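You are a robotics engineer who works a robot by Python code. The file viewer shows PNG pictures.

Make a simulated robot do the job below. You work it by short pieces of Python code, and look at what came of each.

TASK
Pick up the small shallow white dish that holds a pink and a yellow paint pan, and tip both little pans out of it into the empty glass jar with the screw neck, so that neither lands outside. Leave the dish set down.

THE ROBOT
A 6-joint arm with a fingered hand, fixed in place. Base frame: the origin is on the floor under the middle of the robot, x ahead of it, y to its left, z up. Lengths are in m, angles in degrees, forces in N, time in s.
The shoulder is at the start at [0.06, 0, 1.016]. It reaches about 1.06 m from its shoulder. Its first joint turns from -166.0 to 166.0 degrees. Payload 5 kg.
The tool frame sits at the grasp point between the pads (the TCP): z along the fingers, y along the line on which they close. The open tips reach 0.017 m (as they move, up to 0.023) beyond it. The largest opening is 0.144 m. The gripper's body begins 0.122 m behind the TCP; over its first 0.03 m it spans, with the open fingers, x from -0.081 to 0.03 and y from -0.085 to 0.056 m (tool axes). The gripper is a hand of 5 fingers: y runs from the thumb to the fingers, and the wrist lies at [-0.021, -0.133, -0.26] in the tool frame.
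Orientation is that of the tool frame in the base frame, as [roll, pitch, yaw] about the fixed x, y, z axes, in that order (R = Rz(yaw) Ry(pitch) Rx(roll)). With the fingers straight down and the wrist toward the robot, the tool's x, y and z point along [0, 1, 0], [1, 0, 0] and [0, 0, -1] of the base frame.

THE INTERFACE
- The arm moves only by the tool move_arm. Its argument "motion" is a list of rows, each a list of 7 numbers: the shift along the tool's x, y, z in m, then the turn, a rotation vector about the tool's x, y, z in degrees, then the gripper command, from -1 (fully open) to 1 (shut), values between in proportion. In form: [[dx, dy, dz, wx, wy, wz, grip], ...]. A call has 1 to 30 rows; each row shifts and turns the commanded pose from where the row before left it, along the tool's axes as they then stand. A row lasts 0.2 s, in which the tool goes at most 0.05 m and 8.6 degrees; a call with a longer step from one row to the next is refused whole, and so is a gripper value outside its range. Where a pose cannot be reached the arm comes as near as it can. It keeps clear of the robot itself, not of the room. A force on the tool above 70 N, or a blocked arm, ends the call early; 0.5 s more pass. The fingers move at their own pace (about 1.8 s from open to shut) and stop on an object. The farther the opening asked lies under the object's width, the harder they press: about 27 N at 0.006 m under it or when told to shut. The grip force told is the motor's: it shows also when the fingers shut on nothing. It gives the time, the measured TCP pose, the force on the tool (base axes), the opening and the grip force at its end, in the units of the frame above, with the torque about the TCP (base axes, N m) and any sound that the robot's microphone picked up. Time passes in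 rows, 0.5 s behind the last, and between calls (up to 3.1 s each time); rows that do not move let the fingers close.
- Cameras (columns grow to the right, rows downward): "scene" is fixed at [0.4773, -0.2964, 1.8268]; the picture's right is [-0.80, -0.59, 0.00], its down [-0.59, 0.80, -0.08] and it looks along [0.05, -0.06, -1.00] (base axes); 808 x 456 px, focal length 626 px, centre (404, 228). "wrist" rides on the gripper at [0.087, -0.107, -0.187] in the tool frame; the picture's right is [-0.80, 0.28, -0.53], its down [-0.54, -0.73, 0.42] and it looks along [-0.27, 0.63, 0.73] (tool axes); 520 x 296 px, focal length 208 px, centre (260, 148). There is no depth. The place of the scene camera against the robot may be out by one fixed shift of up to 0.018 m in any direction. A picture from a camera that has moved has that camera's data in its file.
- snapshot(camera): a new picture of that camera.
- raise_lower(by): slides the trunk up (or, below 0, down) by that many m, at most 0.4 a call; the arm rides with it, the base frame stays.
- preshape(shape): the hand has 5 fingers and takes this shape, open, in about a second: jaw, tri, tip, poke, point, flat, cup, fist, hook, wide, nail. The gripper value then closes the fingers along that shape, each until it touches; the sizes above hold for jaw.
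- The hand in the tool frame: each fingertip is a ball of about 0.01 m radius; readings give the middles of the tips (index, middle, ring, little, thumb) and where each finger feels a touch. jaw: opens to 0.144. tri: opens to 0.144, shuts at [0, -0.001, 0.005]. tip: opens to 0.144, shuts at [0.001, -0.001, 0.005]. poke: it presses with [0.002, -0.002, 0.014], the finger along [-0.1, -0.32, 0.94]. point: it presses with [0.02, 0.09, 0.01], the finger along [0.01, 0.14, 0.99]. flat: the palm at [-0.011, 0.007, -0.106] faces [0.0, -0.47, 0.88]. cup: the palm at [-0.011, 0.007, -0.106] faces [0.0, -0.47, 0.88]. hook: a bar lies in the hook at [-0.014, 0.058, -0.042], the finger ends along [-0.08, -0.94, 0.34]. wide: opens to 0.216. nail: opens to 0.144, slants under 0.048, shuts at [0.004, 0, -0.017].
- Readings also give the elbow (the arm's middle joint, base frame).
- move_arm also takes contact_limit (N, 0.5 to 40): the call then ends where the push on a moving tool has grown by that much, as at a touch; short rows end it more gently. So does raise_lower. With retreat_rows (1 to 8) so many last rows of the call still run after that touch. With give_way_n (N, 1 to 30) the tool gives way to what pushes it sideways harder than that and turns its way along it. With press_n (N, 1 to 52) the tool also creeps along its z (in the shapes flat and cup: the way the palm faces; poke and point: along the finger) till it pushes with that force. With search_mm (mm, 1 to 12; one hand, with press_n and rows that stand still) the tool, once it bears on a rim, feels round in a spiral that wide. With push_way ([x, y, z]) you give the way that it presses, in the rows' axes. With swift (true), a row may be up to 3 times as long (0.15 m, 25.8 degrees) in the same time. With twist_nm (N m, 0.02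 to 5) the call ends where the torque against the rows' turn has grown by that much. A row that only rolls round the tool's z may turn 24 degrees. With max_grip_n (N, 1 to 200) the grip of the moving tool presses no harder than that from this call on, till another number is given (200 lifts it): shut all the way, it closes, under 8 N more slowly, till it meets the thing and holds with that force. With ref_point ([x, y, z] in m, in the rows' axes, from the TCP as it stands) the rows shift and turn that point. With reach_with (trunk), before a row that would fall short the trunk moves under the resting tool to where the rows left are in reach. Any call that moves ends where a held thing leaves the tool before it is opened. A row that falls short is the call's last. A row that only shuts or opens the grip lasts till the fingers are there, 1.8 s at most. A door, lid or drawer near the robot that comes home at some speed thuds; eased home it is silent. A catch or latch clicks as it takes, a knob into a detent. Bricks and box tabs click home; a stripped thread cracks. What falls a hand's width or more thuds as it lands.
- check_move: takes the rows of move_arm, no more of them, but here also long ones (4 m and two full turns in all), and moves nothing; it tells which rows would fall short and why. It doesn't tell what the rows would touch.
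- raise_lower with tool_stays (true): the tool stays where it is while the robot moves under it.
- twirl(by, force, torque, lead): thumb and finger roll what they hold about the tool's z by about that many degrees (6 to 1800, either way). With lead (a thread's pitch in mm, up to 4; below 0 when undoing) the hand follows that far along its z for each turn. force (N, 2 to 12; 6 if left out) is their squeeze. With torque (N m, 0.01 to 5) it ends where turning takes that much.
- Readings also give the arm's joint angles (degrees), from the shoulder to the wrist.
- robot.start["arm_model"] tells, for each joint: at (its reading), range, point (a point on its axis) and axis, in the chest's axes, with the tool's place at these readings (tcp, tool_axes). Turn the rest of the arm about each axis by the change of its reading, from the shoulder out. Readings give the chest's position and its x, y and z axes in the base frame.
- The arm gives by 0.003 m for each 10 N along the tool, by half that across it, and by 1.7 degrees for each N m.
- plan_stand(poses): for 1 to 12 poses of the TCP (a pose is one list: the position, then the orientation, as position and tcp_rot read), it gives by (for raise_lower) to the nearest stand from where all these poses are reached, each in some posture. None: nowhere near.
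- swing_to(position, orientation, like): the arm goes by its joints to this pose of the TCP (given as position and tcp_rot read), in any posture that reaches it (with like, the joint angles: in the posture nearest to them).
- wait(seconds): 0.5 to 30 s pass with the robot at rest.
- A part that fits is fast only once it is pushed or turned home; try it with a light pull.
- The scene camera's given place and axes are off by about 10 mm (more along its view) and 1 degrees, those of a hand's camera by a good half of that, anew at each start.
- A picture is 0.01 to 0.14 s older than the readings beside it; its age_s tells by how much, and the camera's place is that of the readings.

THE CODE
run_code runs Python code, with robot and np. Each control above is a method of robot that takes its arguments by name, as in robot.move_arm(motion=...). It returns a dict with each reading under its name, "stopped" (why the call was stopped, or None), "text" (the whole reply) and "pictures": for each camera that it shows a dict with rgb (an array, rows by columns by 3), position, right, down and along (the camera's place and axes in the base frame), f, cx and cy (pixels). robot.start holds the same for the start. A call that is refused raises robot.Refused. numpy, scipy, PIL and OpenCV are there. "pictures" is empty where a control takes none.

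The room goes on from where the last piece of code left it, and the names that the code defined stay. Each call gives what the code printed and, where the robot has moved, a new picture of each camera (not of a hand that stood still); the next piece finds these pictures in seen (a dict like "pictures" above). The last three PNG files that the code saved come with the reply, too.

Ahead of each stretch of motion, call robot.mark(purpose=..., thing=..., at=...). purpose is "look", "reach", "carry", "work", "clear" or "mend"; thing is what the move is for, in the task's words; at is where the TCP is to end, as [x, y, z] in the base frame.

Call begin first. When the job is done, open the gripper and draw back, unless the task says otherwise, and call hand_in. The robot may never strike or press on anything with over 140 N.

Request:
begin()

```text
The code runs in /workdir/runs/start0.
t: 0.0
position: [0.1007, -0.4044, 1.1329]
tcp_rot: [180.0, 0.0, 89.9]
wrist_force: [0.2, 0.2, 0.4]
wrist_torque: [-0.02, 0.01, 0.0]
grip_width: 0.1437
finger_force: 0.0
shape: jaw
fingertips: [[0.0087, 0.0813, 0.0045], [-0.016, 0.0818, 0.0058], [-0.0396, 0.0825, 0.0], [-0.0609, 0.0801, -0.0258], [-0.0001, -0.0827, 0.0031]]
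joint angles: [102.2, -2.4, 0.0, 94.7, -3.2, 117.4, -140.6]
elbow: [0.0551, -0.0236, 1.3689]
trunk travel left (down, up): [-0.425, 0.165]
chest position: [0.0004, -0.0007, 1.0161]
chest axes: [[1.0, 0.0002, 0.0005], [-0.0002, 1.0, 0.0006], [-0.0005, -0.0006, 1.0]]
at 0 s; pictures: scene, wrist
```

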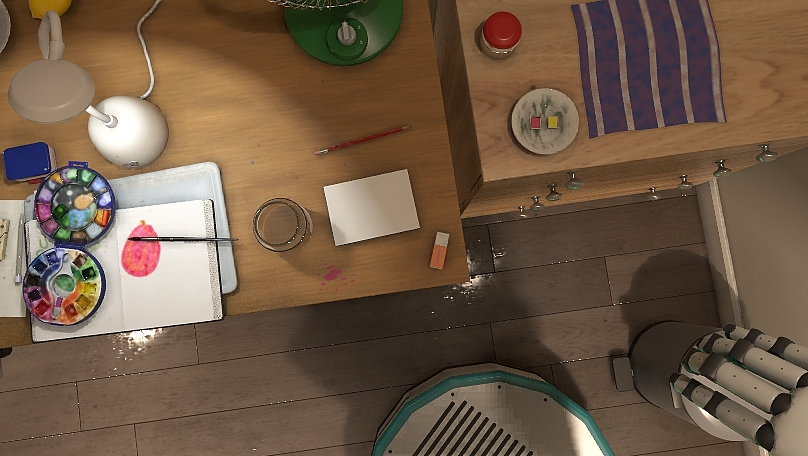

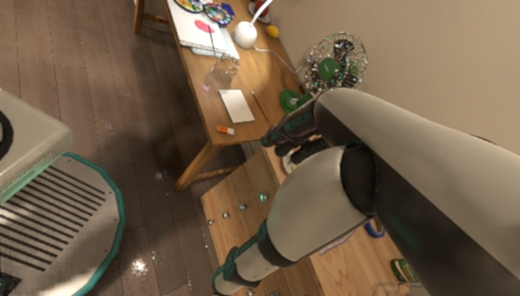

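```python
import json
from PIL import Image
st = robot.start
print(st.keys())
for k,v in st.items():
    if k not in ('pictures','text'): print(k, v)
for c,p in st['pictures'].items():
    print(c,{k:(v if k!='rgb' else v.shape) for k,v in p.items()})
def crop(p,x0,y0,x1,y1,s,name):
    im=Image.fromarray(p['rgb'] if isinstance(p,dict) else p).crop((x0,y0,x1,y1)).resize((int((x1-x0)*s),int((y1-y0)*s)),Image.BICUBIC)
    im.save(name); return im
S0=st['pictures']['scene']; W0=st['pictures']['wrist']
crop(S0,460,0,640,180,6,'a.png')
crop(S0,220,150,380,310,6,'b.png')
crop(W0,0,0,520,296,3,'c.png')
```

```text
dict_keys(['stopped', 'text', 't', 'position', 'tcp_rot', 'wrist_force', 'wrist_torque', 'grip_width', 'finger_force', 'shape', 'fingertips', 'joint angles', 'elbow', 'trunk travel left (down, up)', 'chest position', 'chest axes', 'pictures', 'arm_model'])
stopped None
t 0.0
position [0.1007, -0.4044, 1.1329]
tcp_rot [180.0, 0.0, 89.9]
wrist_force [0.2, 0.2, 0.4]
wrist_torque [-0.02, 0.01, 0.0]
grip_width 0.1437
finger_force 0.0
shape jaw
fingertips [[0.0087, 0.0813, 0.0045], [-0.016, 0.0818, 0.0058], [-0.0396, 0.0825, 0.0], [-0.0609, 0.0801, -0.0258], [-0.0001, -0.0827, 0.0031]]
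joint angles [102.2, -2.4, 0.0, 94.7, -3.2, 117.4, -140.6]
elbow [0.0551, -0.0236, 1.3689]
trunk travel left (down, up) [-0.425, 0.165]
chest position [0.0004, -0.0007, 1.0161]
chest axes [[1.0, 0.0002, 0.0005], [-0.0002, 1.0, 0.0006], [-0.0005, -0.0006, 1.0]]
arm_model {'at': [102.22, -2.4, 0.0, 94.68, -3.25, 117.44, -140.61], 'range': [[-164.0, 164.0], [-84.0, 118.0], [0.0, 0.0], [2.0, 147.0], [-164.0, 164.0], [-164.0, 164.0], [-172.0, 172.0]], 'point': [[0.0604, 0.0005, -0.1714], [0.0605, 0.0006, 0.0002], [0.0615, 0.005, 0.1062], [0.0555, -0.0229, 0.3553], [0.0274, -0.1526, 0.3893], [-0.0316, -0.4251, 0.3784], [0.0105, -0.4251, 0.3225]], 'axis': [[-0.0005, -0.0006, -1.0], [0.9773, -0.2117, -0.0003], [0.0, 0.0, 0.0], [0.9773, -0.2117, -0.0003], [-0.2115, -0.9766, -0.039], [0.7395, -0.6696, -0.0688], [0.6014, -0.0007, -0.799]], 'slides': [False, False, False, False, False, False, False], 'tcp': [0.1016, -0.4039, 0.1181], 'tool_axes': [[0.0004, 1.0, -0.0005], [1.0, -0.0004, -0.0005], [-0.0005, -0.0005, -1.0]]}
scene {'position': array([ 0.4773, -0.2964,  1.8268]), 'right': array([-0.8047, -0.5937,  0.    ]), 'down': array([-0.5919,  0.8023, -0.0775]), 'along': array([ 0.046 , -0.0624, -0.997 ]), 'f': 626.4, 'cx': 404.0, 'cy': 228.0, 'age_s': 0.08, 'rgb': (456, 808, 3)}
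wrist {'position': array([-0.0058, -0.3183,  1.3209]), 'right': array([ 0.2842, -0.7965,  0.5337]), 'down': array([-0.7262, -0.5422, -0.4226]), 'along': array([ 0.626 , -0.2675, -0.7326]), 'f': 208.1, 'cx': 260.0, 'cy': 148.0, 'age_s': 0.019, 'rgb': (296, 520, 3)}
at 0 s; pictures: a.png, b.png, c.png
```

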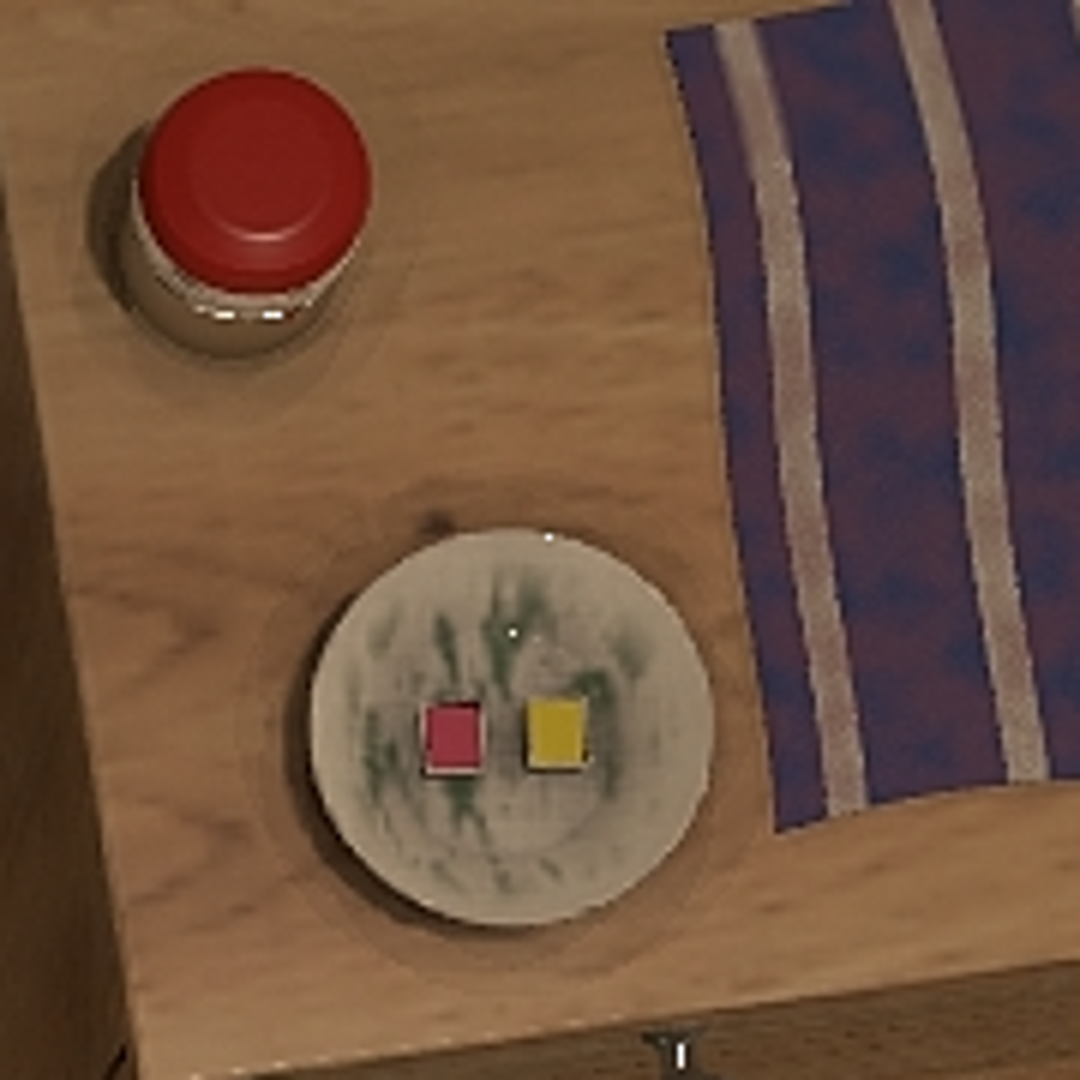

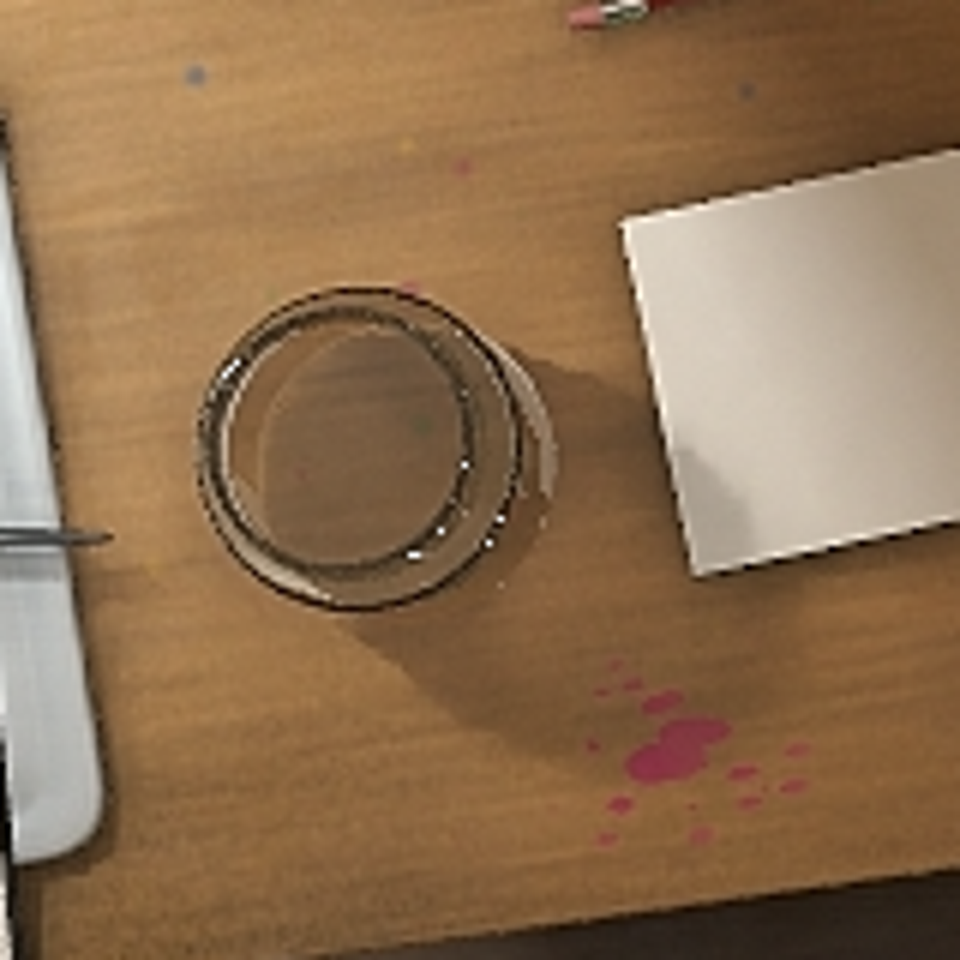

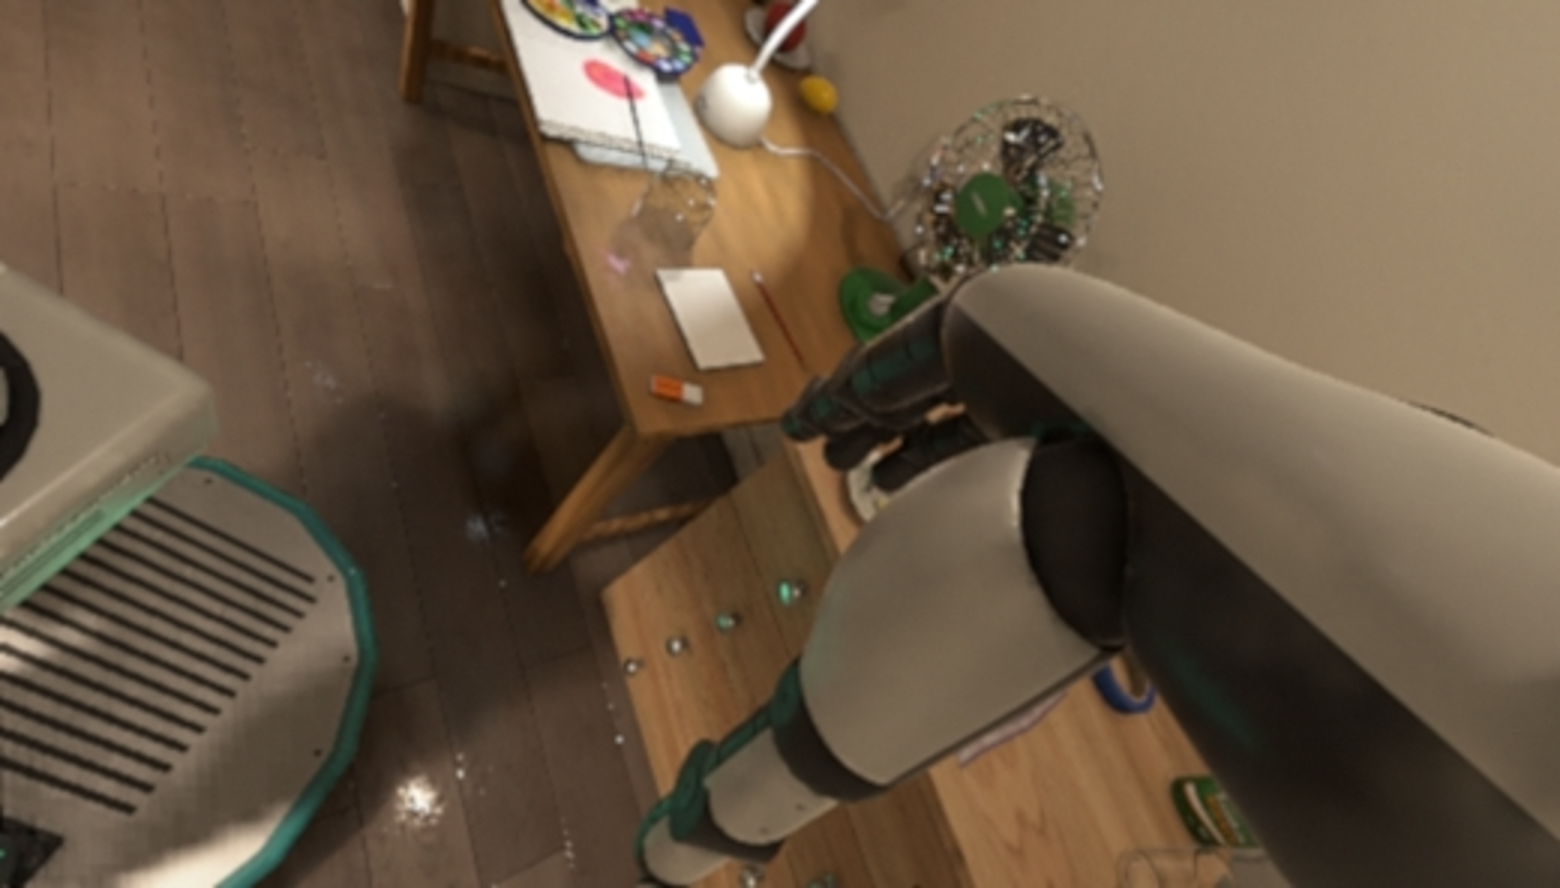

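```python
from scipy.spatial.transform import Rotation as Rot
np.set_printoptions(precision=4,suppress=True,linewidth=150)
def ray(p,u,v):
    d=np.array(p['along'])+np.array(p['right'])*(u-p['cx'])/p['f']+np.array(p['down'])*(v-p['cy'])/p['f']
    return np.array(p['position']), d/np.linalg.norm(d)
def atz(p,u,v,z):
    o,d=ray(p,u,v); return o+d*(z-o[2])/d[2]
def proj(p,X):
    X=np.array(X,float)-p['position']; z=X@p['along']
    return np.stack([p['cx']+p['f']*(X@p['right'])/z, p['cy']+p['f']*(X@p['down'])/z],-1)
def tri(*obs):
    A=np.zeros((3,3));b=np.zeros(3)
    for p,u,v in obs:
        o,d=ray(p,u,v);M=np.eye(3)-np.outer(d,d);A+=M;b+=M@o
    X=np.linalg.solve(A,b)
    return X,[np.round(proj(p,X)-[u,v],1) for p,u,v in obs]
pts={'paperTL':((323.5,186.5),(722/3,268/3)),'paperBL':((336,246),(657/3,270/3)),'paperBR':((419.5,228),(700/3,368/3)),'paperTR':((407.5,169),(764/3,360/3)),
'eraser':((439.5,251),(677/3,390/3)),'deskcorner':((470,280),(640/3,432/3)),'pink':((332,274),(618/3,264/3)),
'knob1':((574,182),(790/3,592/3)),'knob2':((553,193),(727/3,621/3)),'knob3':((536,204),(677/3,646/3)),'knob4':((522,212),(632/3,666/3)),'lemon':((50,0),(818/3,94/3)),'pear':((141,250),(612/3,79/3))}
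for k,(a,b) in pts.items(): print(k,tri((S0,*a),(W0,*b)))
crop(S0,404,0,808,228,3.5,'a.png')
crop(W0,180,30,330,200,7,'b.png')
crop(S0,0,0,404,350,3,'c.png')
```

```text
paperTL (array([ 0.6811, -0.3459,  0.7545]), [array([ 2.5, -3.3]), array([-1.4, -1. ])])
paperBL (array([ 0.6025, -0.2779,  0.7538]), [array([ 2.9, -4.1]), array([-1.9, -1.4])])
paperBR (array([ 0.5049, -0.3862,  0.7563]), [array([ 2.6, -3.1]), array([-1.6, -1.1])])
paperTR (array([ 0.582 , -0.4553,  0.7551]), [array([ 2.3, -2.5]), array([-1.2, -0.8])])
eraser (array([ 0.4541, -0.3748,  0.7592]), [array([ 2.8, -3.3]), array([-1.8, -1.2])])
deskcorner (array([ 0.3828, -0.3651,  0.7517]), [array([ 2.3, -2.8]), array([-1.6, -1. ])])
pink (array([ 0.5805, -0.2356,  0.7441]), [array([ 2.9, -4.5]), array([-2.2, -1.5])])
knob1 (array([ 0.3318, -0.6161,  0.7145]), [array([ 1.3, -1. ]), array([-0.6, -0.5])])
knob2 (array([ 0.3326, -0.6175,  0.5545]), [array([ 1. , -0.8]), array([-0.5, -0.4])])
knob3 (array([ 0.3301, -0.617 ,  0.3881]), [array([ 1.6, -1.4]), array([-0.8, -0.6])])
knob4 (array([ 0.3287, -0.6177,  0.1979]), [array([ 0.7, -0.7]), array([-0.4, -0.3])])
lemon (array([ 1.2661, -0.325 ,  0.76  ]), [array([ 2.8, -3.5]), array([-1.1, -0.9])])
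pear (array([ 0.8664, -0.0742,  0.7579]), [array([ 2.4, -4. ]), array([-1.6, -1.3])])
at 0 s; pictures: a.png, b.png, c.png
```

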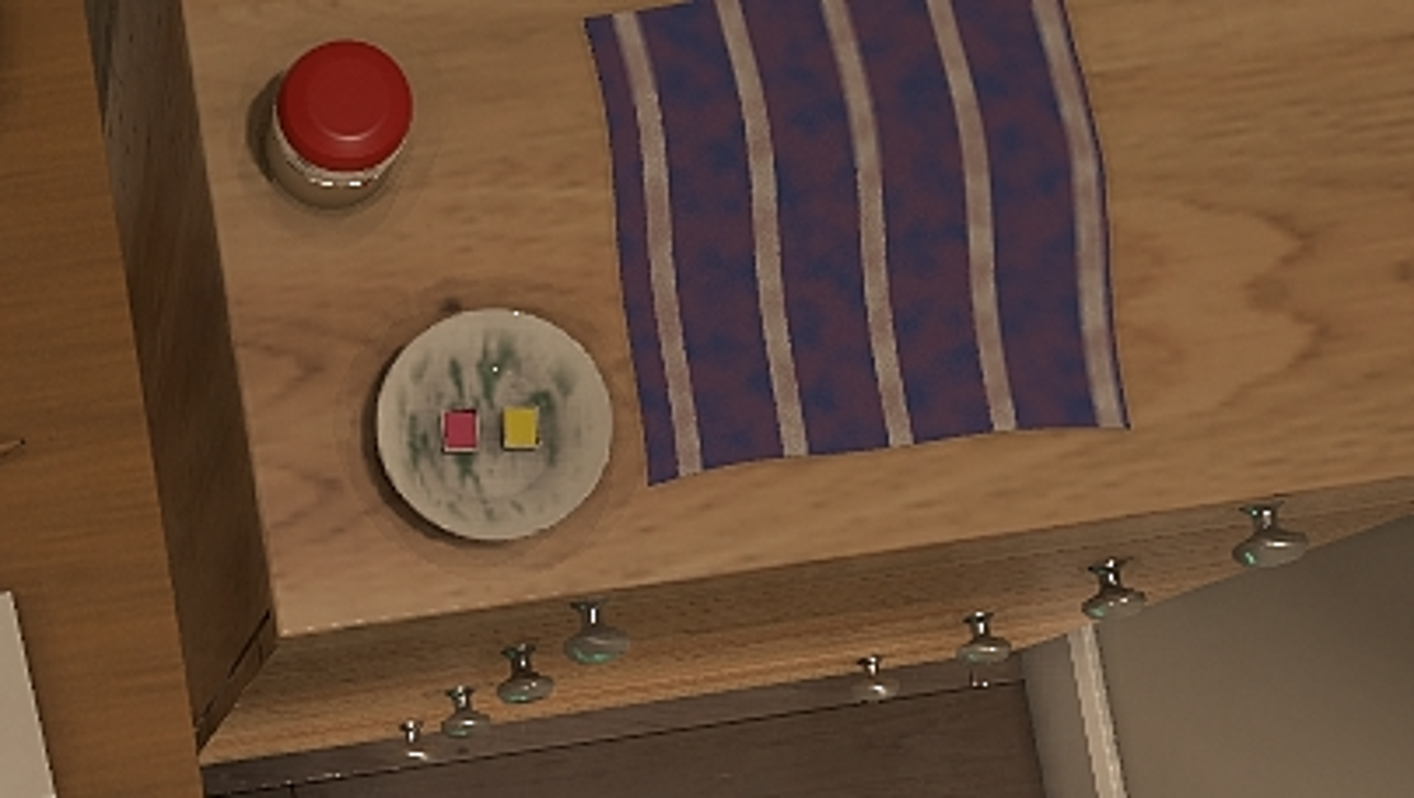

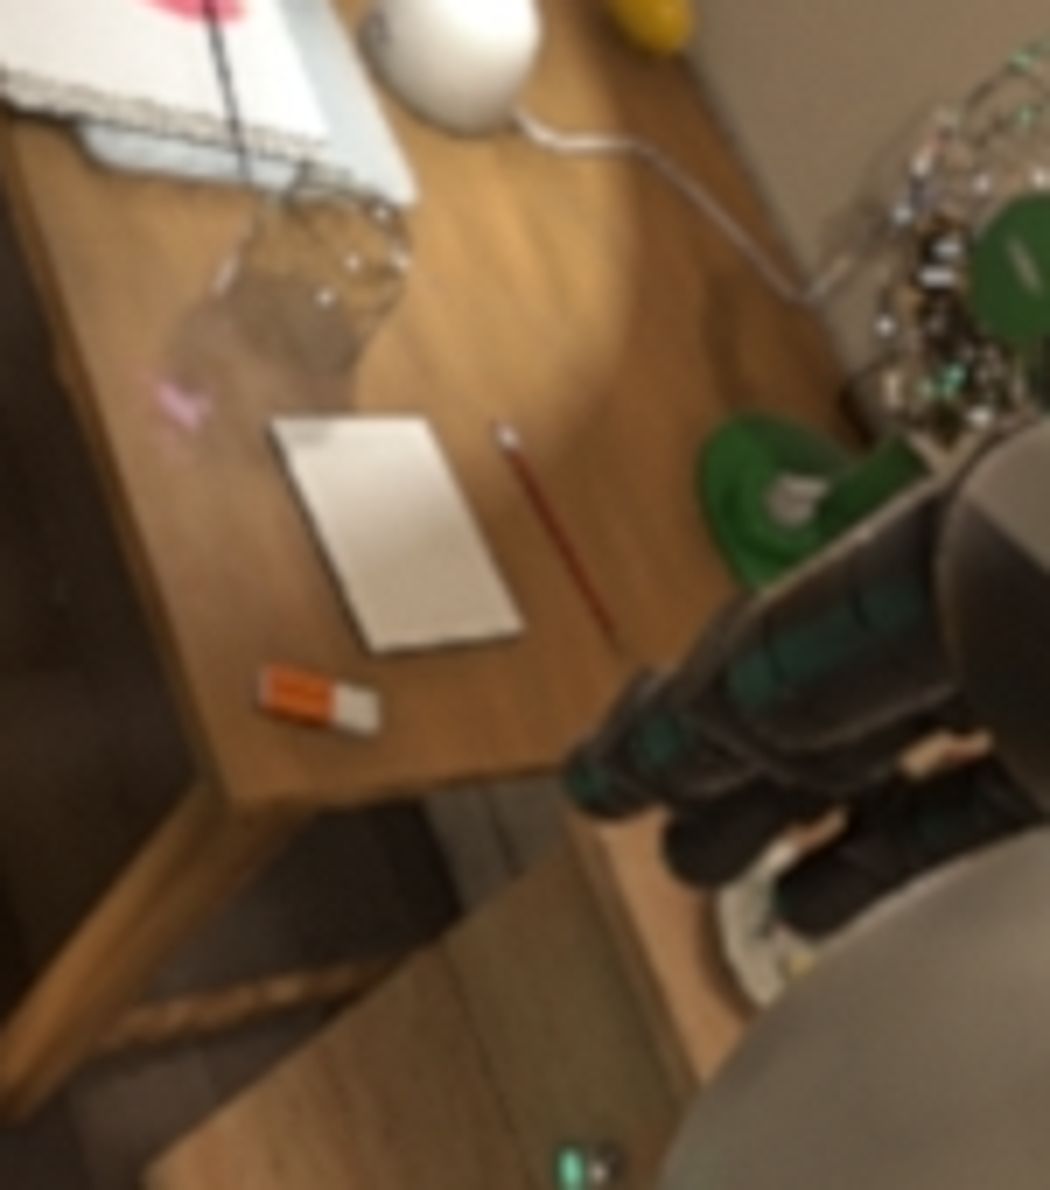

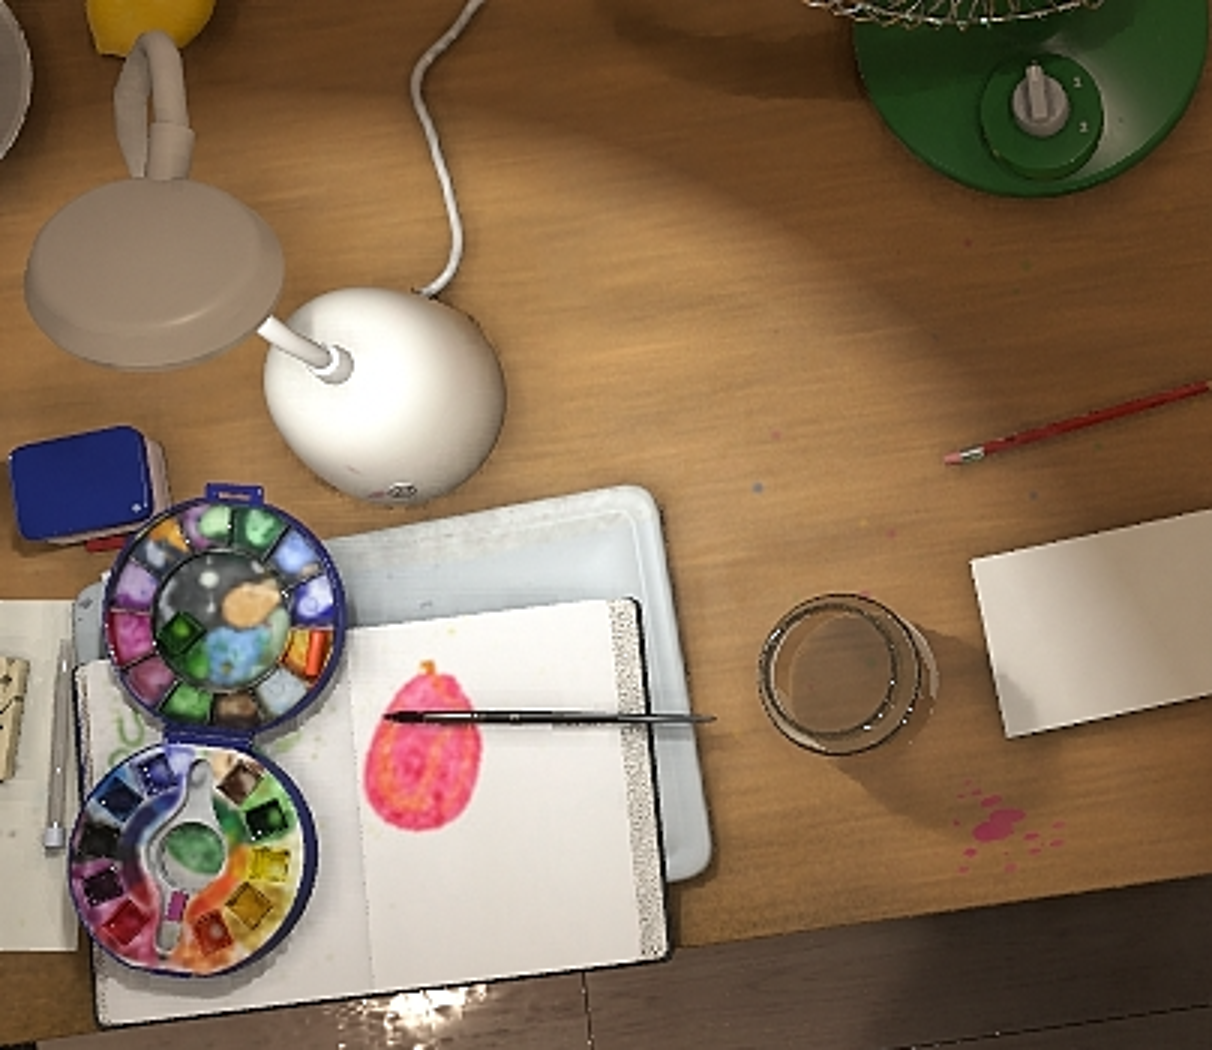

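```python
import cv2
from scipy.optimize import least_squares
def grid(p,x0,y0,x1,y1,s,name,step=10,marks=None,gain=1.0):
    rgb=p['rgb'] if isinstance(p,dict) else p
    im=np.array(Image.fromarray(rgb).crop((x0,y0,x1,y1)).resize((int((x1-x0)*s),int((y1-y0)*s)),Image.BICUBIC))
    im=np.clip(im*gain,0,255).astype(np.uint8).copy()
    for x in range((x0//step+1)*step,x1,step):
        X=int((x-x0)*s); cv2.line(im,(X,0),(X,8),(0,255,255),1); cv2.putText(im,str(x),(X-12,20),0,0.38,(0,255,255),1)
    for y in range((y0//step+1)*step,y1,step):
        Y=int((y-y0)*s); cv2.line(im,(0,Y),(8,Y),(0,255,255),1); cv2.putText(im,str(y),(10,Y+4),0,0.38,(0,255,255),1)
    for m in (marks or []):
        P,col=m[0],m[1]
        for u,v in np.atleast_2d(P):
            if np.isfinite(u) and abs(u)<5000 and abs(v)<5000: cv2.circle(im,(int(round((u-x0)*s)),int(round((v-y0)*s))),m[2] if len(m)>2 else 1,col,-1)
    Image.fromarray(im).save(name); return im
def circ(c,r,n=90):
    a=np.linspace(0,2*np.pi,n,endpoint=False); return np.array(c)+r*np.stack([np.cos(a),np.sin(a),0*a],1)
marks=[]
for z,col in ((0.80,(255,0,0)),(0.83,(0,255,0)),(0.86,(0,128,255))):
    A=atz(S0,484,181.5,z);B=atz(S0,808,136,z)
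    marks.append((proj(W0,A+(B-A)*np.linspace(0,1,60)[:,None]),col))
    c=atz(S0,545.3,121.2,z+0.018); r=np.linalg.norm(atz(S0,578.8,121.2,z+0.018)-c)
    print(z,A,B,np.degrees(np.arctan2(*(B-A)[1::-1])),c,r)
    marks.append((proj(W0,circ(c,r)),col))
grid(W0,240,120,360,296,6,'a.png',marks=marks)
for z in (0.83,0.85,0.87):
    c=atz(S0,220+343/6,150+443/6,z); print('jar',z,c,np.linalg.norm(atz(S0,220+472/6,150+443/6,z)-c), proj(W0,c))
grid(W0,195,40,255,100,16,'b.png',step=5)
grid(S0,240,185,325,265,12,'c.png',step=5,gain=1.3)
```

```text
0.8 [ 0.464  -0.5013  0.8   ] [ 0.0751 -0.8831  0.8   ] -135.52792812786606 [ 0.4418 -0.638   0.818 ] 0.054840580989809755
0.83 [ 0.4644 -0.4953  0.83  ] [ 0.0869 -0.8659  0.83  ] -135.5279281278661 [ 0.4429 -0.6278  0.848 ] 0.05320971517924837
0.86 [ 0.4648 -0.4893  0.86  ] [ 0.0986 -0.8488  0.86  ] -135.5279281278661 [ 0.4439 -0.6177  0.878 ] 0.05157884936868703
jar 0.83 [ 0.6902 -0.2439  0.83  ] 0.034334357672040454 [226.8759  57.2021]
jar 0.85 [ 0.686 -0.245  0.85 ] 0.03364546606545859 [228.9573  53.8503]
jar 0.87 [ 0.6817 -0.246   0.87  ] 0.0329565744588767 [231.1344  50.3445]
at 0 s; pictures: a.png, b.png, c.png
```

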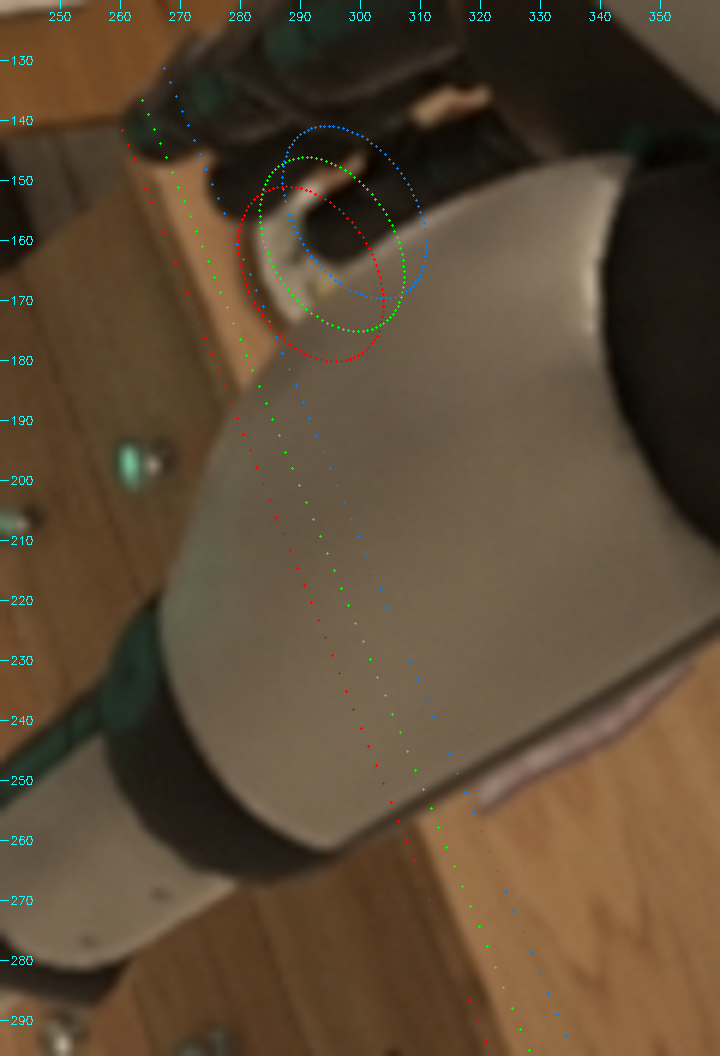

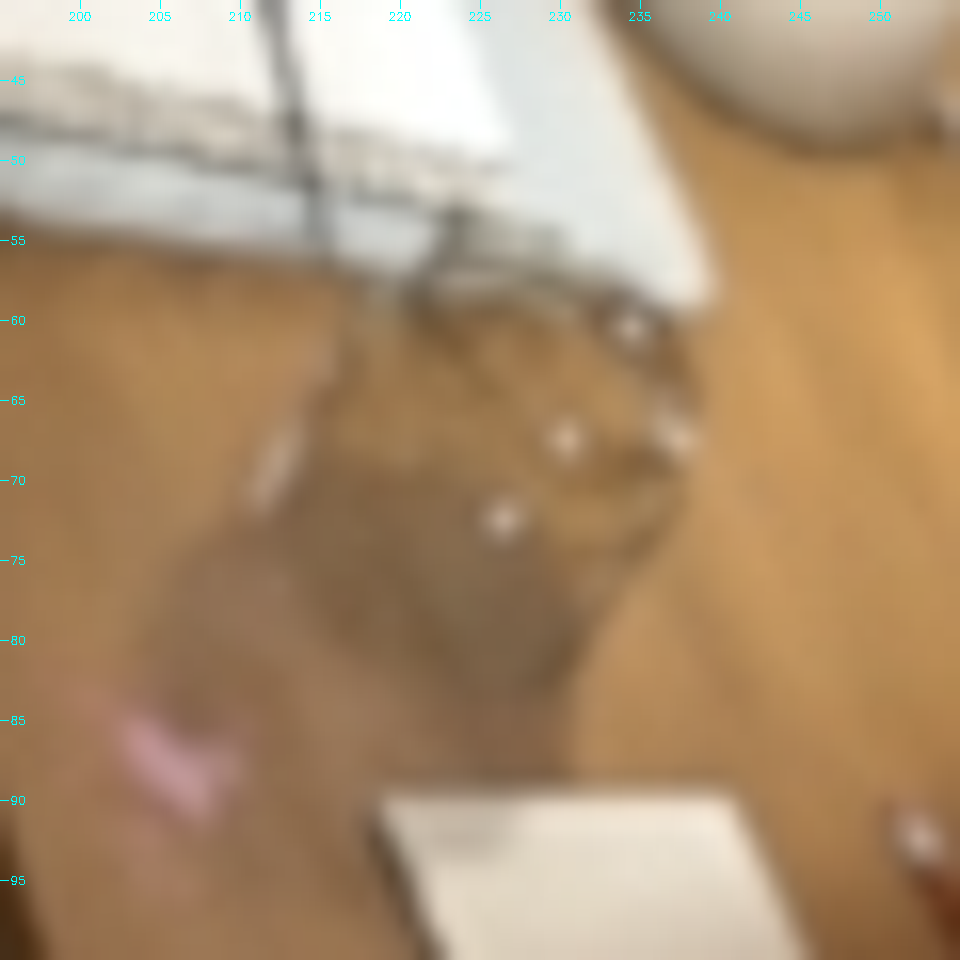

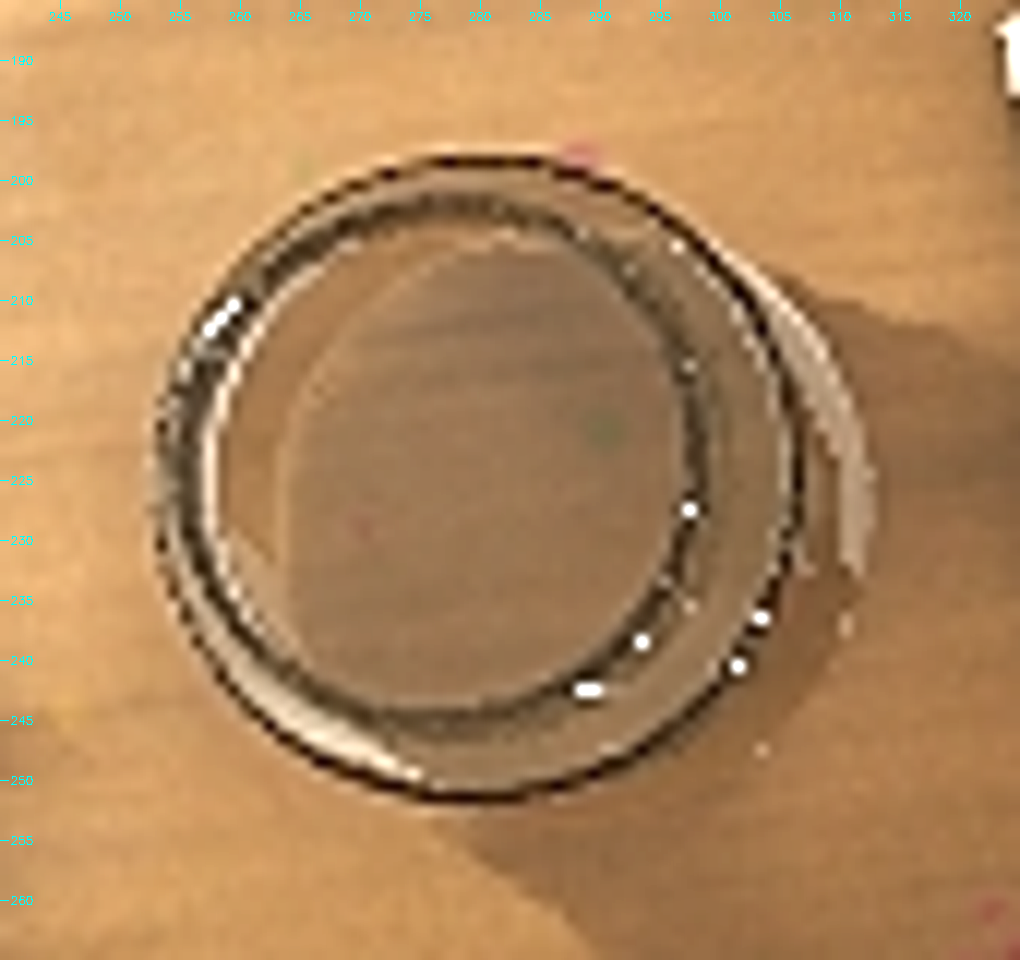

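```python
AM=st['arm_model']; q0=np.array(AM['at']); AP=np.array(AM['point']); AX=np.array(AM['axis']); RNG=np.array(AM['range'])
CH=np.array(st['chest position']); CA=np.array(st['chest axes']).T
def fk(q,ch=None):
    ch=CH if ch is None else ch
    R=np.eye(3);t=np.zeros(3);P=[]
    for i in range(7):
        P.append(R@AP[i]+t)
        if i==2: continue
        Ri=Rot.from_rotvec(AX[i]/np.linalg.norm(AX[i])*np.radians(q[i]-q0[i])).as_matrix()
        t=t+R@(AP[i]-Ri@AP[i]); R=R@Ri
    return ch+CA@(R@np.array(AM['tcp'])+t), CA@R@np.array(AM['tool_axes']).T, ch+np.array(P)@CA.T
IDX=[0,1,3,4,5,6]
def ik(p,R,q,ch=None):
    def res(x):
        qq=np.zeros(7);qq[IDX]=x;pp,RR,_=fk(qq,ch)
        return np.r_[(pp-p)*1000,Rot.from_matrix(RR@R.T).as_rotvec()*300]
    s=least_squares(res,np.array(q)[IDX]); qq=np.zeros(7);qq[IDX]=s.x
    return qq,np.linalg.norm(s.fun)
def Rof(r): return Rot.from_euler('xyz',r['tcp_rot'] if isinstance(r,dict) else r,degrees=True).as_matrix()
def Rdown(az):
    a=np.radians(az); y=np.array([np.cos(a),np.sin(a),0]); z=np.array([0,0,-1.]); return np.stack([np.cross(y,z),y,z],1)
def Ry(d): return Rot.from_euler('y',d,degrees=True).as_matrix()
def Rx(d): return Rot.from_euler('x',d,degrees=True).as_matrix()
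def interp(a,b,n):
    rv=Rot.from_matrix(a[1].T@b[1]).as_rotvec()
    return [(a[0]+(b[0]-a[0])*s,a[1]@Rot.from_rotvec(rv*s).as_matrix()) for s in np.linspace(0,1,n+1)[1:]]
def trace(poses,q,every=1):
    for i,(p,R) in enumerate(poses):
        q,e=ik(p,R,q); P=fk(q)[2]
        if i%every==0 or i==len(poses)-1: print(i,p,np.round(q[IDX]),round(e,1),'elb',P[3].round(2),'w',P[5].round(2),P[6].round(2))
    return q
P0=(np.array(st['position']),Rof(st))
print(fk(q0)[0],P0[0])
D=np.array([0.443,-0.631,0.84]); J=np.array([0.688,-0.244,0.84])
a=(D+[0,0,0.12],Rdown(-57)); b=(D,Rdown(-57))
q=trace(interp(P0,a,8)+interp(a,b,2),q0)
for az in (-57,-40,-20,0):
    print('az',az)
    R0=Rdown(az); c=(J-R0[:,0]*0.065+[0,0,0.06],R0)
    q1=trace(interp(b,a,2)+interp(a,c,6),q,4)
    pour=[(J-R0[:,0]*0.012+[0,0,0.01]-(R0@Ry(-t))@np.array([0.0535,0,0]),R0@Ry(-t)) for t in range(10,101,10)]
    print(pour[-1][1][:,0])
    trace(pour,q1,2)
```

```text
[ 0.102  -0.4047  1.134 ] [ 0.1007 -0.4044  1.1329]
0 [ 0.1435 -0.4327  1.1113] [  97.   -2.   97.    5.  103. -125.] 0.0 elb [ 0.06 -0.03  1.37] w [ 0.01 -0.44  1.37] [ 0.05 -0.44  1.32]
1 [ 0.1863 -0.461   1.0897] [  91.   -0.   99.   11.   90. -111.] 0.0 elb [ 0.06 -0.04  1.37] w [ 0.05 -0.45  1.35] [ 0.09 -0.46  1.29]
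2 [ 0.2291 -0.4894  1.0681] [ 86.   2.  99.  15.  78. -97.] 0.0 elb [ 0.06 -0.05  1.37] w [ 0.1  -0.46  1.33] [ 0.14 -0.48  1.27]
3 [ 0.2718 -0.5177  1.0465] [ 80.   5.  98.  16.  66. -84.] 0.0 elb [ 0.07 -0.07  1.36] w [ 0.14 -0.47  1.31] [ 0.18 -0.49  1.25]
4 [ 0.3146 -0.546   1.0248] [ 75.  10.  96.  16.  56. -69.] 0.0 elb [ 0.09 -0.09  1.36] w [ 0.19 -0.49  1.29] [ 0.23 -0.51  1.23]
5 [ 0.3574 -0.5744  1.0032] [ 70.  15.  92.  12.  48. -53.] 0.0 elb [ 0.11 -0.12  1.35] w [ 0.25 -0.5   1.26] [ 0.28 -0.53  1.21]
6 [ 0.4002 -0.6027  0.9816] [ 65.  21.  87.   4.  43. -36.] 0.0 elb [ 0.13 -0.15  1.33] w [ 0.3  -0.51  1.24] [ 0.33 -0.55  1.19]
7 [ 0.443 -0.631  0.96 ] [ 61.  28.  79.  -6.  41. -18.] 0.0 elb [ 0.16 -0.18  1.31] w [ 0.35 -0.53  1.22] [ 0.38 -0.57  1.16]
8 [ 0.443 -0.631  0.9  ] [ 61.  31.  84.  -3.  33. -16.] 0.0 elb [ 0.17 -0.19  1.3 ] w [ 0.35 -0.53  1.16] [ 0.38 -0.57  1.1 ]
9 [ 0.443 -0.631  0.84 ] [ 61.  35.  86.   1.  25. -16.] 0.0 elb [ 0.17 -0.21  1.28] w [ 0.35 -0.53  1.1 ] [ 0.38 -0.57  1.04]
az -57
0 [ 0.443 -0.631  0.9  ] [ 61.  31.  84.  -3.  33. -16.] 0.0 elb [ 0.17 -0.19  1.3 ] w [ 0.35 -0.53  1.16] [ 0.38 -0.57  1.1 ]
4 [ 0.5382 -0.4552  0.93  ] [ 43.  17. 100. -27.  32.  20.] 0.0 elb [ 0.17 -0.1   1.34] w [ 0.45 -0.36  1.19] [ 0.47 -0.39  1.13]
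7 [ 0.6335 -0.2794  0.9   ] [ 20.  18. 104. -50.  39.  55.] 0.0 elb [ 0.2  -0.05  1.34] w [ 0.54 -0.18  1.16] [ 0.57 -0.21  1.1 ]
[-0.1456 -0.0946 -0.9848]
0 [ 0.6337 -0.2792  0.8593] [ 17.  25. 100. -61.  48.  58.] 0.0 elb [ 0.24 -0.05  1.32] w [ 0.58 -0.15  1.12] [ 0.6  -0.19  1.06]
2 [ 0.6391 -0.2758  0.8767] [ 10.  35.  85. -74.  75.  43.] 0.0 elb [ 0.29 -0.04  1.28] w [ 0.66 -0.1   1.11] [ 0.66 -0.15  1.06]
4 [ 0.6491 -0.2693  0.891 ] [  5.  48.  69. -90.  99.  23.] 0.0 elb [ 0.35 -0.02  1.22] w [ 0.73 -0.06  1.07] [ 0.72 -0.11  1.04]
6 [ 0.6626 -0.2605  0.9003] [   2.   64.   49. -111.  122.   -3.] 0.0 elb [ 0.4  -0.01  1.13] w [ 0.79 -0.02  1.01] [ 0.77 -0.08  0.99]
8 [ 0.6779 -0.2505  0.9035] [  -0.   91.   12. -141.  142.  -42.] 0.1 elb [0.41 0.   0.97] w [0.82 0.   0.92] [ 0.8  -0.06  0.92]
9 [ 0.6857 -0.2455  0.9027] [  -1.   94.   12. -149.  143.  -48.] 11.1 elb [0.41 0.01 0.95] w [0.82 0.01 0.88] [ 0.8  -0.05  0.89]
az -40
0 [ 0.443 -0.631  0.9  ] [ 61.  31.  84.  -3.  33. -16.] 0.0 elb [ 0.17 -0.19  1.3 ] w [ 0.35 -0.53  1.16] [ 0.38 -0.57  1.1 ]
4 [ 0.5446 -0.4624  0.93  ] [ 45.  19.  98. -13.  31.  -0.] 0.0 elb [ 0.17 -0.11  1.34] w [ 0.44 -0.38  1.19] [ 0.47 -0.41  1.13]
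7 [ 0.6462 -0.2938  0.9   ] [ 26.  18. 103. -29.  28.  24.] 0.0 elb [ 0.2  -0.06  1.34] w [ 0.53 -0.22  1.16] [ 0.56 -0.25  1.1 ]
[-0.1116 -0.133  -0.9848]
0 [ 0.6464 -0.2936  0.8593] [ 21.  23. 102. -53.  33.  42.] 0.0 elb [ 0.23 -0.06  1.33] w [ 0.56 -0.19  1.12] [ 0.59 -0.22  1.06]
2 [ 0.6505 -0.2887  0.8767] [ 12.  29.  94. -74.  56.  41.] 0.0 elb [ 0.26 -0.04  1.31] w [ 0.62 -0.12  1.11] [ 0.63 -0.17  1.06]
4 [ 0.6582 -0.2795  0.891 ] [  5.  39.  84. -90.  79.  31.] 0.0 elb [ 0.31 -0.02  1.27] w [ 0.68 -0.05  1.07] [ 0.68 -0.11  1.04]
6 [ 0.6685 -0.2672  0.9003] [  -0.   51.   74. -106.   99.   16.] 0.0 elb [0.36 0.   1.21] w [0.72 0.   1.01] [ 0.72 -0.07  0.99]
8 [ 0.6803 -0.2532  0.9035] [  -3.   63.   64. -125.  116.   -2.] 0.0 elb [0.39 0.02 1.14] w [0.75 0.03 0.92] [ 0.74 -0.04  0.92]
9 [ 0.6863 -0.2461  0.9027] [  -3.   70.   59. -136.  124.  -11.] 0.0 elb [0.41 0.02 1.1 ] w [0.75 0.04 0.88] [ 0.75 -0.03  0.89]
az -20
0 [ 0.443 -0.631  0.9  ] [ 61.  31.  84.  -3.  33. -16.] 0.0 elb [ 0.17 -0.19  1.3 ] w [ 0.35 -0.53  1.16] [ 0.38 -0.57  1.1 ]
4 [ 0.5544 -0.468   0.93  ] [ 47.  21.  95.   2.  33. -25.] 0.0 elb [ 0.17 -0.12  1.33] w [ 0.44 -0.4   1.19] [ 0.47 -0.43  1.13]
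7 [ 0.6658 -0.3051  0.9   ] [ 31.  23.  97.   8.  29. -30.] 0.0 elb [ 0.21 -0.09  1.33] w [ 0.53 -0.28  1.16] [ 0.57 -0.29  1.1 ]
[-0.0594 -0.1632 -0.9848]
0 [ 0.6659 -0.3048  0.8593] [ 26.  25. 100. -20.  21.  -2.] 0.0 elb [ 0.23 -0.08  1.32] w [ 0.55 -0.24  1.12] [ 0.59 -0.26  1.06]
2 [ 0.668  -0.2988  0.8767] [ 16.  25. 101. -72.  35.  35.] 0.0 elb [ 0.24 -0.05  1.32] w [ 0.58 -0.15  1.11] [ 0.61 -0.19  1.06]
4 [ 0.6721 -0.2876  0.891 ] [  7.  30.  99. -96.  56.  39.] 0.0 elb [ 0.27 -0.03  1.3 ] w [ 0.61 -0.07  1.07] [ 0.64 -0.12  1.04]
6 [ 0.6776 -0.2725  0.9003] [   0.   39.   96. -113.   77.   33.] 0.0 elb [ 0.31 -0.    1.27] w [ 0.63 -0.    1.01] [ 0.66 -0.07  0.99]
8 [ 0.6839 -0.2553  0.9035] [  -3.   50.   90. -130.   98.   21.] 0.0 elb [0.36 0.02 1.22] w [0.65 0.03 0.92] [ 0.67 -0.03  0.92]
9 [ 0.6871 -0.2465  0.9027] [  -4.   56.   88. -140.  108.   14.] 0.0 elb [0.37 0.02 1.18] w [0.65 0.04 0.88] [ 0.67 -0.02  0.89]
az 0
0 [ 0.443 -0.631  0.9  ] [ 61.  31.  84.  -3.  33. -16.] 0.0 elb [ 0.17 -0.19  1.3 ] w [ 0.35 -0.53  1.16] [ 0.38 -0.57  1.1 ]
4 [ 0.5655 -0.47    0.93  ] [ 48.  24.  91.  13.  37. -45.] 0.0 elb [ 0.18 -0.13  1.32] w [ 0.44 -0.43  1.19] [ 0.48 -0.45  1.13]
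7 [ 0.688 -0.309  0.9  ] [ 34.  29.  87.  23.  43. -67.] 0.0 elb [ 0.23 -0.12  1.31] w [ 0.55 -0.33  1.16] [ 0.6  -0.33  1.1 ]
[ 0.     -0.1736 -0.9848]
0 [ 0.688  -0.3087  0.8593] [ 30.  29.  94.  21.  26. -62.] 0.0 elb [ 0.24 -0.1   1.31] w [ 0.55 -0.28  1.12] [ 0.6  -0.29  1.06]
2 [ 0.688  -0.3023  0.8767] [ 21.  23. 103. -52.  14.  10.] 0.0 elb [ 0.23 -0.06  1.33] w [ 0.55 -0.19  1.11] [ 0.6  -0.22  1.06]
4 [ 0.688  -0.2904  0.891 ] [  12.   24.  109. -112.   34.   52.] 0.0 elb [ 0.23 -0.04  1.32] w [ 0.55 -0.1   1.07] [ 0.6  -0.15  1.04]
6 [ 0.688  -0.2743  0.9003] [   4.   29.  112. -132.   60.   50.] 0.0 elb [ 0.27 -0.02  1.31] w [ 0.55 -0.04  1.01] [ 0.6  -0.09  0.99]
8 [ 0.688  -0.256   0.9035] [  -0.   40.  110. -148.   87.   40.] 0.0 elb [0.32 0.   1.26] w [0.55 0.   0.92] [ 0.6  -0.05  0.92]
9 [ 0.688  -0.2467  0.9027] [  -2.   46.  108. -157.  100.   33.] 0.0 elb [0.34 0.01 1.23] w [0.55 0.01 0.88] [ 0.6  -0.04  0.89]
at 0 s; pictures: none, as the robot has not moved
```

```python
LOG=[]; PICS=[('start',W0,P0)]
def rows_from(cur,poses,grips):
    rows=[];p,R=cur
    if np.isscalar(grips): grips=[grips]*len(poses)
    for (pn,Rn),g in zip(poses,grips):
        rows.append([*map(float,R.T@(pn-p)),*map(float,Rot.from_matrix(R.T@Rn).as_rotvec(degrees=True)),float(g)]); p,R=pn,Rn
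    return rows
def ease(n,ramp=0.3):
    t=(np.arange(n)+0.5)/n; v=np.minimum(1,np.minimum(t,1-t)/ramp); v=0.5-0.5*np.cos(np.pi*(0.15+0.85*v)); return np.cumsum(v)/v.sum()
def line(a,b,n,ramp=0.3):
    rv=Rot.from_matrix(a[1].T@b[1]).as_rotvec()
    return [(a[0]+(b[0]-a[0])*s,a[1]@Rot.from_rotvec(rv*s).as_matrix()) for s in ease(n,ramp)]
def gw(w): return float(np.clip(1-2*w/0.144,-1,1))
def pose(r): return (np.array(r['position']),Rof(r))
def show(r): print(r['text']); LOG.append(r)
A1=(np.array([0.33,-0.556,1.03]),Rdown(-39))
robot.mark(purpose='reach',thing='small shallow white dish',at=[0.443,-0.631,0.843])
r=robot.preshape(shape='tri'); show(r)
rows=rows_from(pose(r),line(pose(r),A1,9),-1)
print(np.abs(np.array(rows)).max(0))
r=robot.move_arm(motion=rows); show(r)
CMD=A1
```

```text
t: 0.9
position: [0.1008, -0.4045, 1.1327]
tcp_rot: [179.9, 0.0, 89.8]
wrist_force: [0.1, 1.4, 0.2]
wrist_torque: [0.01, -0.01, -0.02]
grip_width: 0.1421
finger_force: 0.0
shape: tri
fingertips: [[0.0121, 0.0809, 0.0043], [-0.0132, 0.0822, 0.0059], [-0.036, -0.0098, -0.0757], [-0.0523, -0.0122, -0.0791], [-0.0001, -0.0827, 0.0031]]
joint angles: [102.2, -2.4, 0.0, 94.7, -3.2, 117.4, -140.5]
elbow: [0.0551, -0.0236, 1.3689]
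trunk travel left (down, up): [-0.425, 0.165]
chest position: [0.0004, -0.0007, 1.0161]
chest axes: [[1.0, 0.0, 0.0005], [0.0, 1.0, 0.0006], [-0.0005, -0.0006, 1.0]]
[0.0189 0.0399 0.0152 0.0142 0.005  5.7174 1.    ]
t: 3.9
position: [0.3312, -0.5547, 1.0296]
tcp_rot: [179.9, 0.0, 51.3]
wrist_force: [0.4, 0.4, -0.4]
wrist_torque: [-0.02, -0.01, 0.0]
grip_width: 0.1421
finger_force: 0.0
shape: tri
fingertips: [[0.013, 0.0814, 0.0062], [-0.0122, 0.0812, 0.0054], [-0.0342, -0.0095, -0.0784], [-0.0511, -0.0106, -0.0873], [-0.0001, -0.0827, 0.0031]]
joint angles: [72.6, 10.6, 0.0, 93.9, 13.1, 54.5, -62.2]
elbow: [0.0906, -0.0967, 1.357]
joints allow a turn about the tool's z of: [150.0, -80.0]
trunk travel left (down, up): [-0.425, 0.165]
chest position: [0.0003, -0.0011, 1.0153]
chest axes: [[1.0, 0.0, -0.0001], [0.0, 1.0, 0.0009], [0.0001, -0.0009, 1.0]]
at 4 s; pictures: scene, wrist
```

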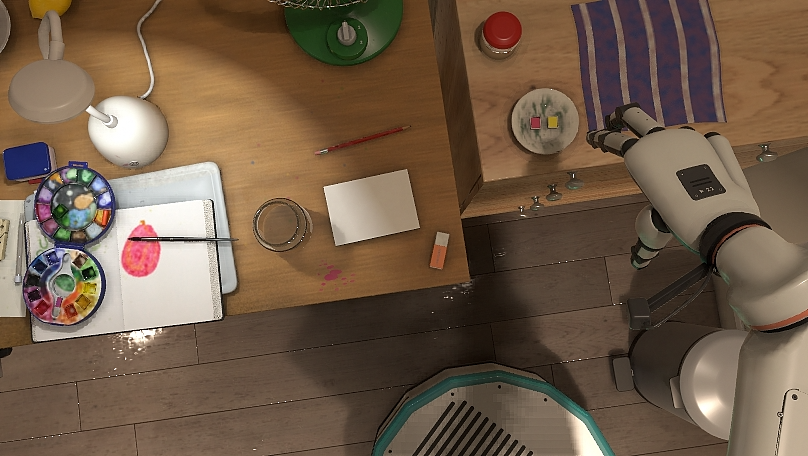

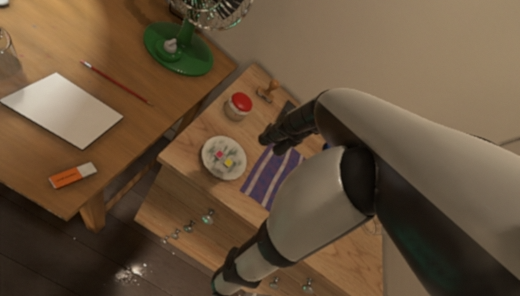

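```python
S1=seen['scene'];W1=seen['wrist'];P1=pose(r)
print({k:v for k,v in W1.items() if k!='rgb'})
grid(W1,150,60,310,240,6.5,'a.png',gain=1.3)
grid(W1,0,20,170,240,5.5,'b.png',gain=1.3)
grid(S1,570,90,700,340,5,'c.png',gain=1.5,marks=[(proj(S1,P1[0]+np.array(r['fingertips'])@P1[1].T),(255,0,0),3),(proj(S1,W1['position']),(0,255,0),3)])
```

```text
{'position': array([ 0.3016, -0.4212,  1.2183]), 'right': array([-0.278 , -0.7987,  0.5337]), 'down': array([-0.9047,  0.0311, -0.4249]), 'along': array([ 0.3228, -0.601 , -0.7312]), 'f': 208.1, 'cx': 260.0, 'cy': 148.0, 'age_s': 0.031}
at 4 s; pictures: a.png, b.png, c.png
```

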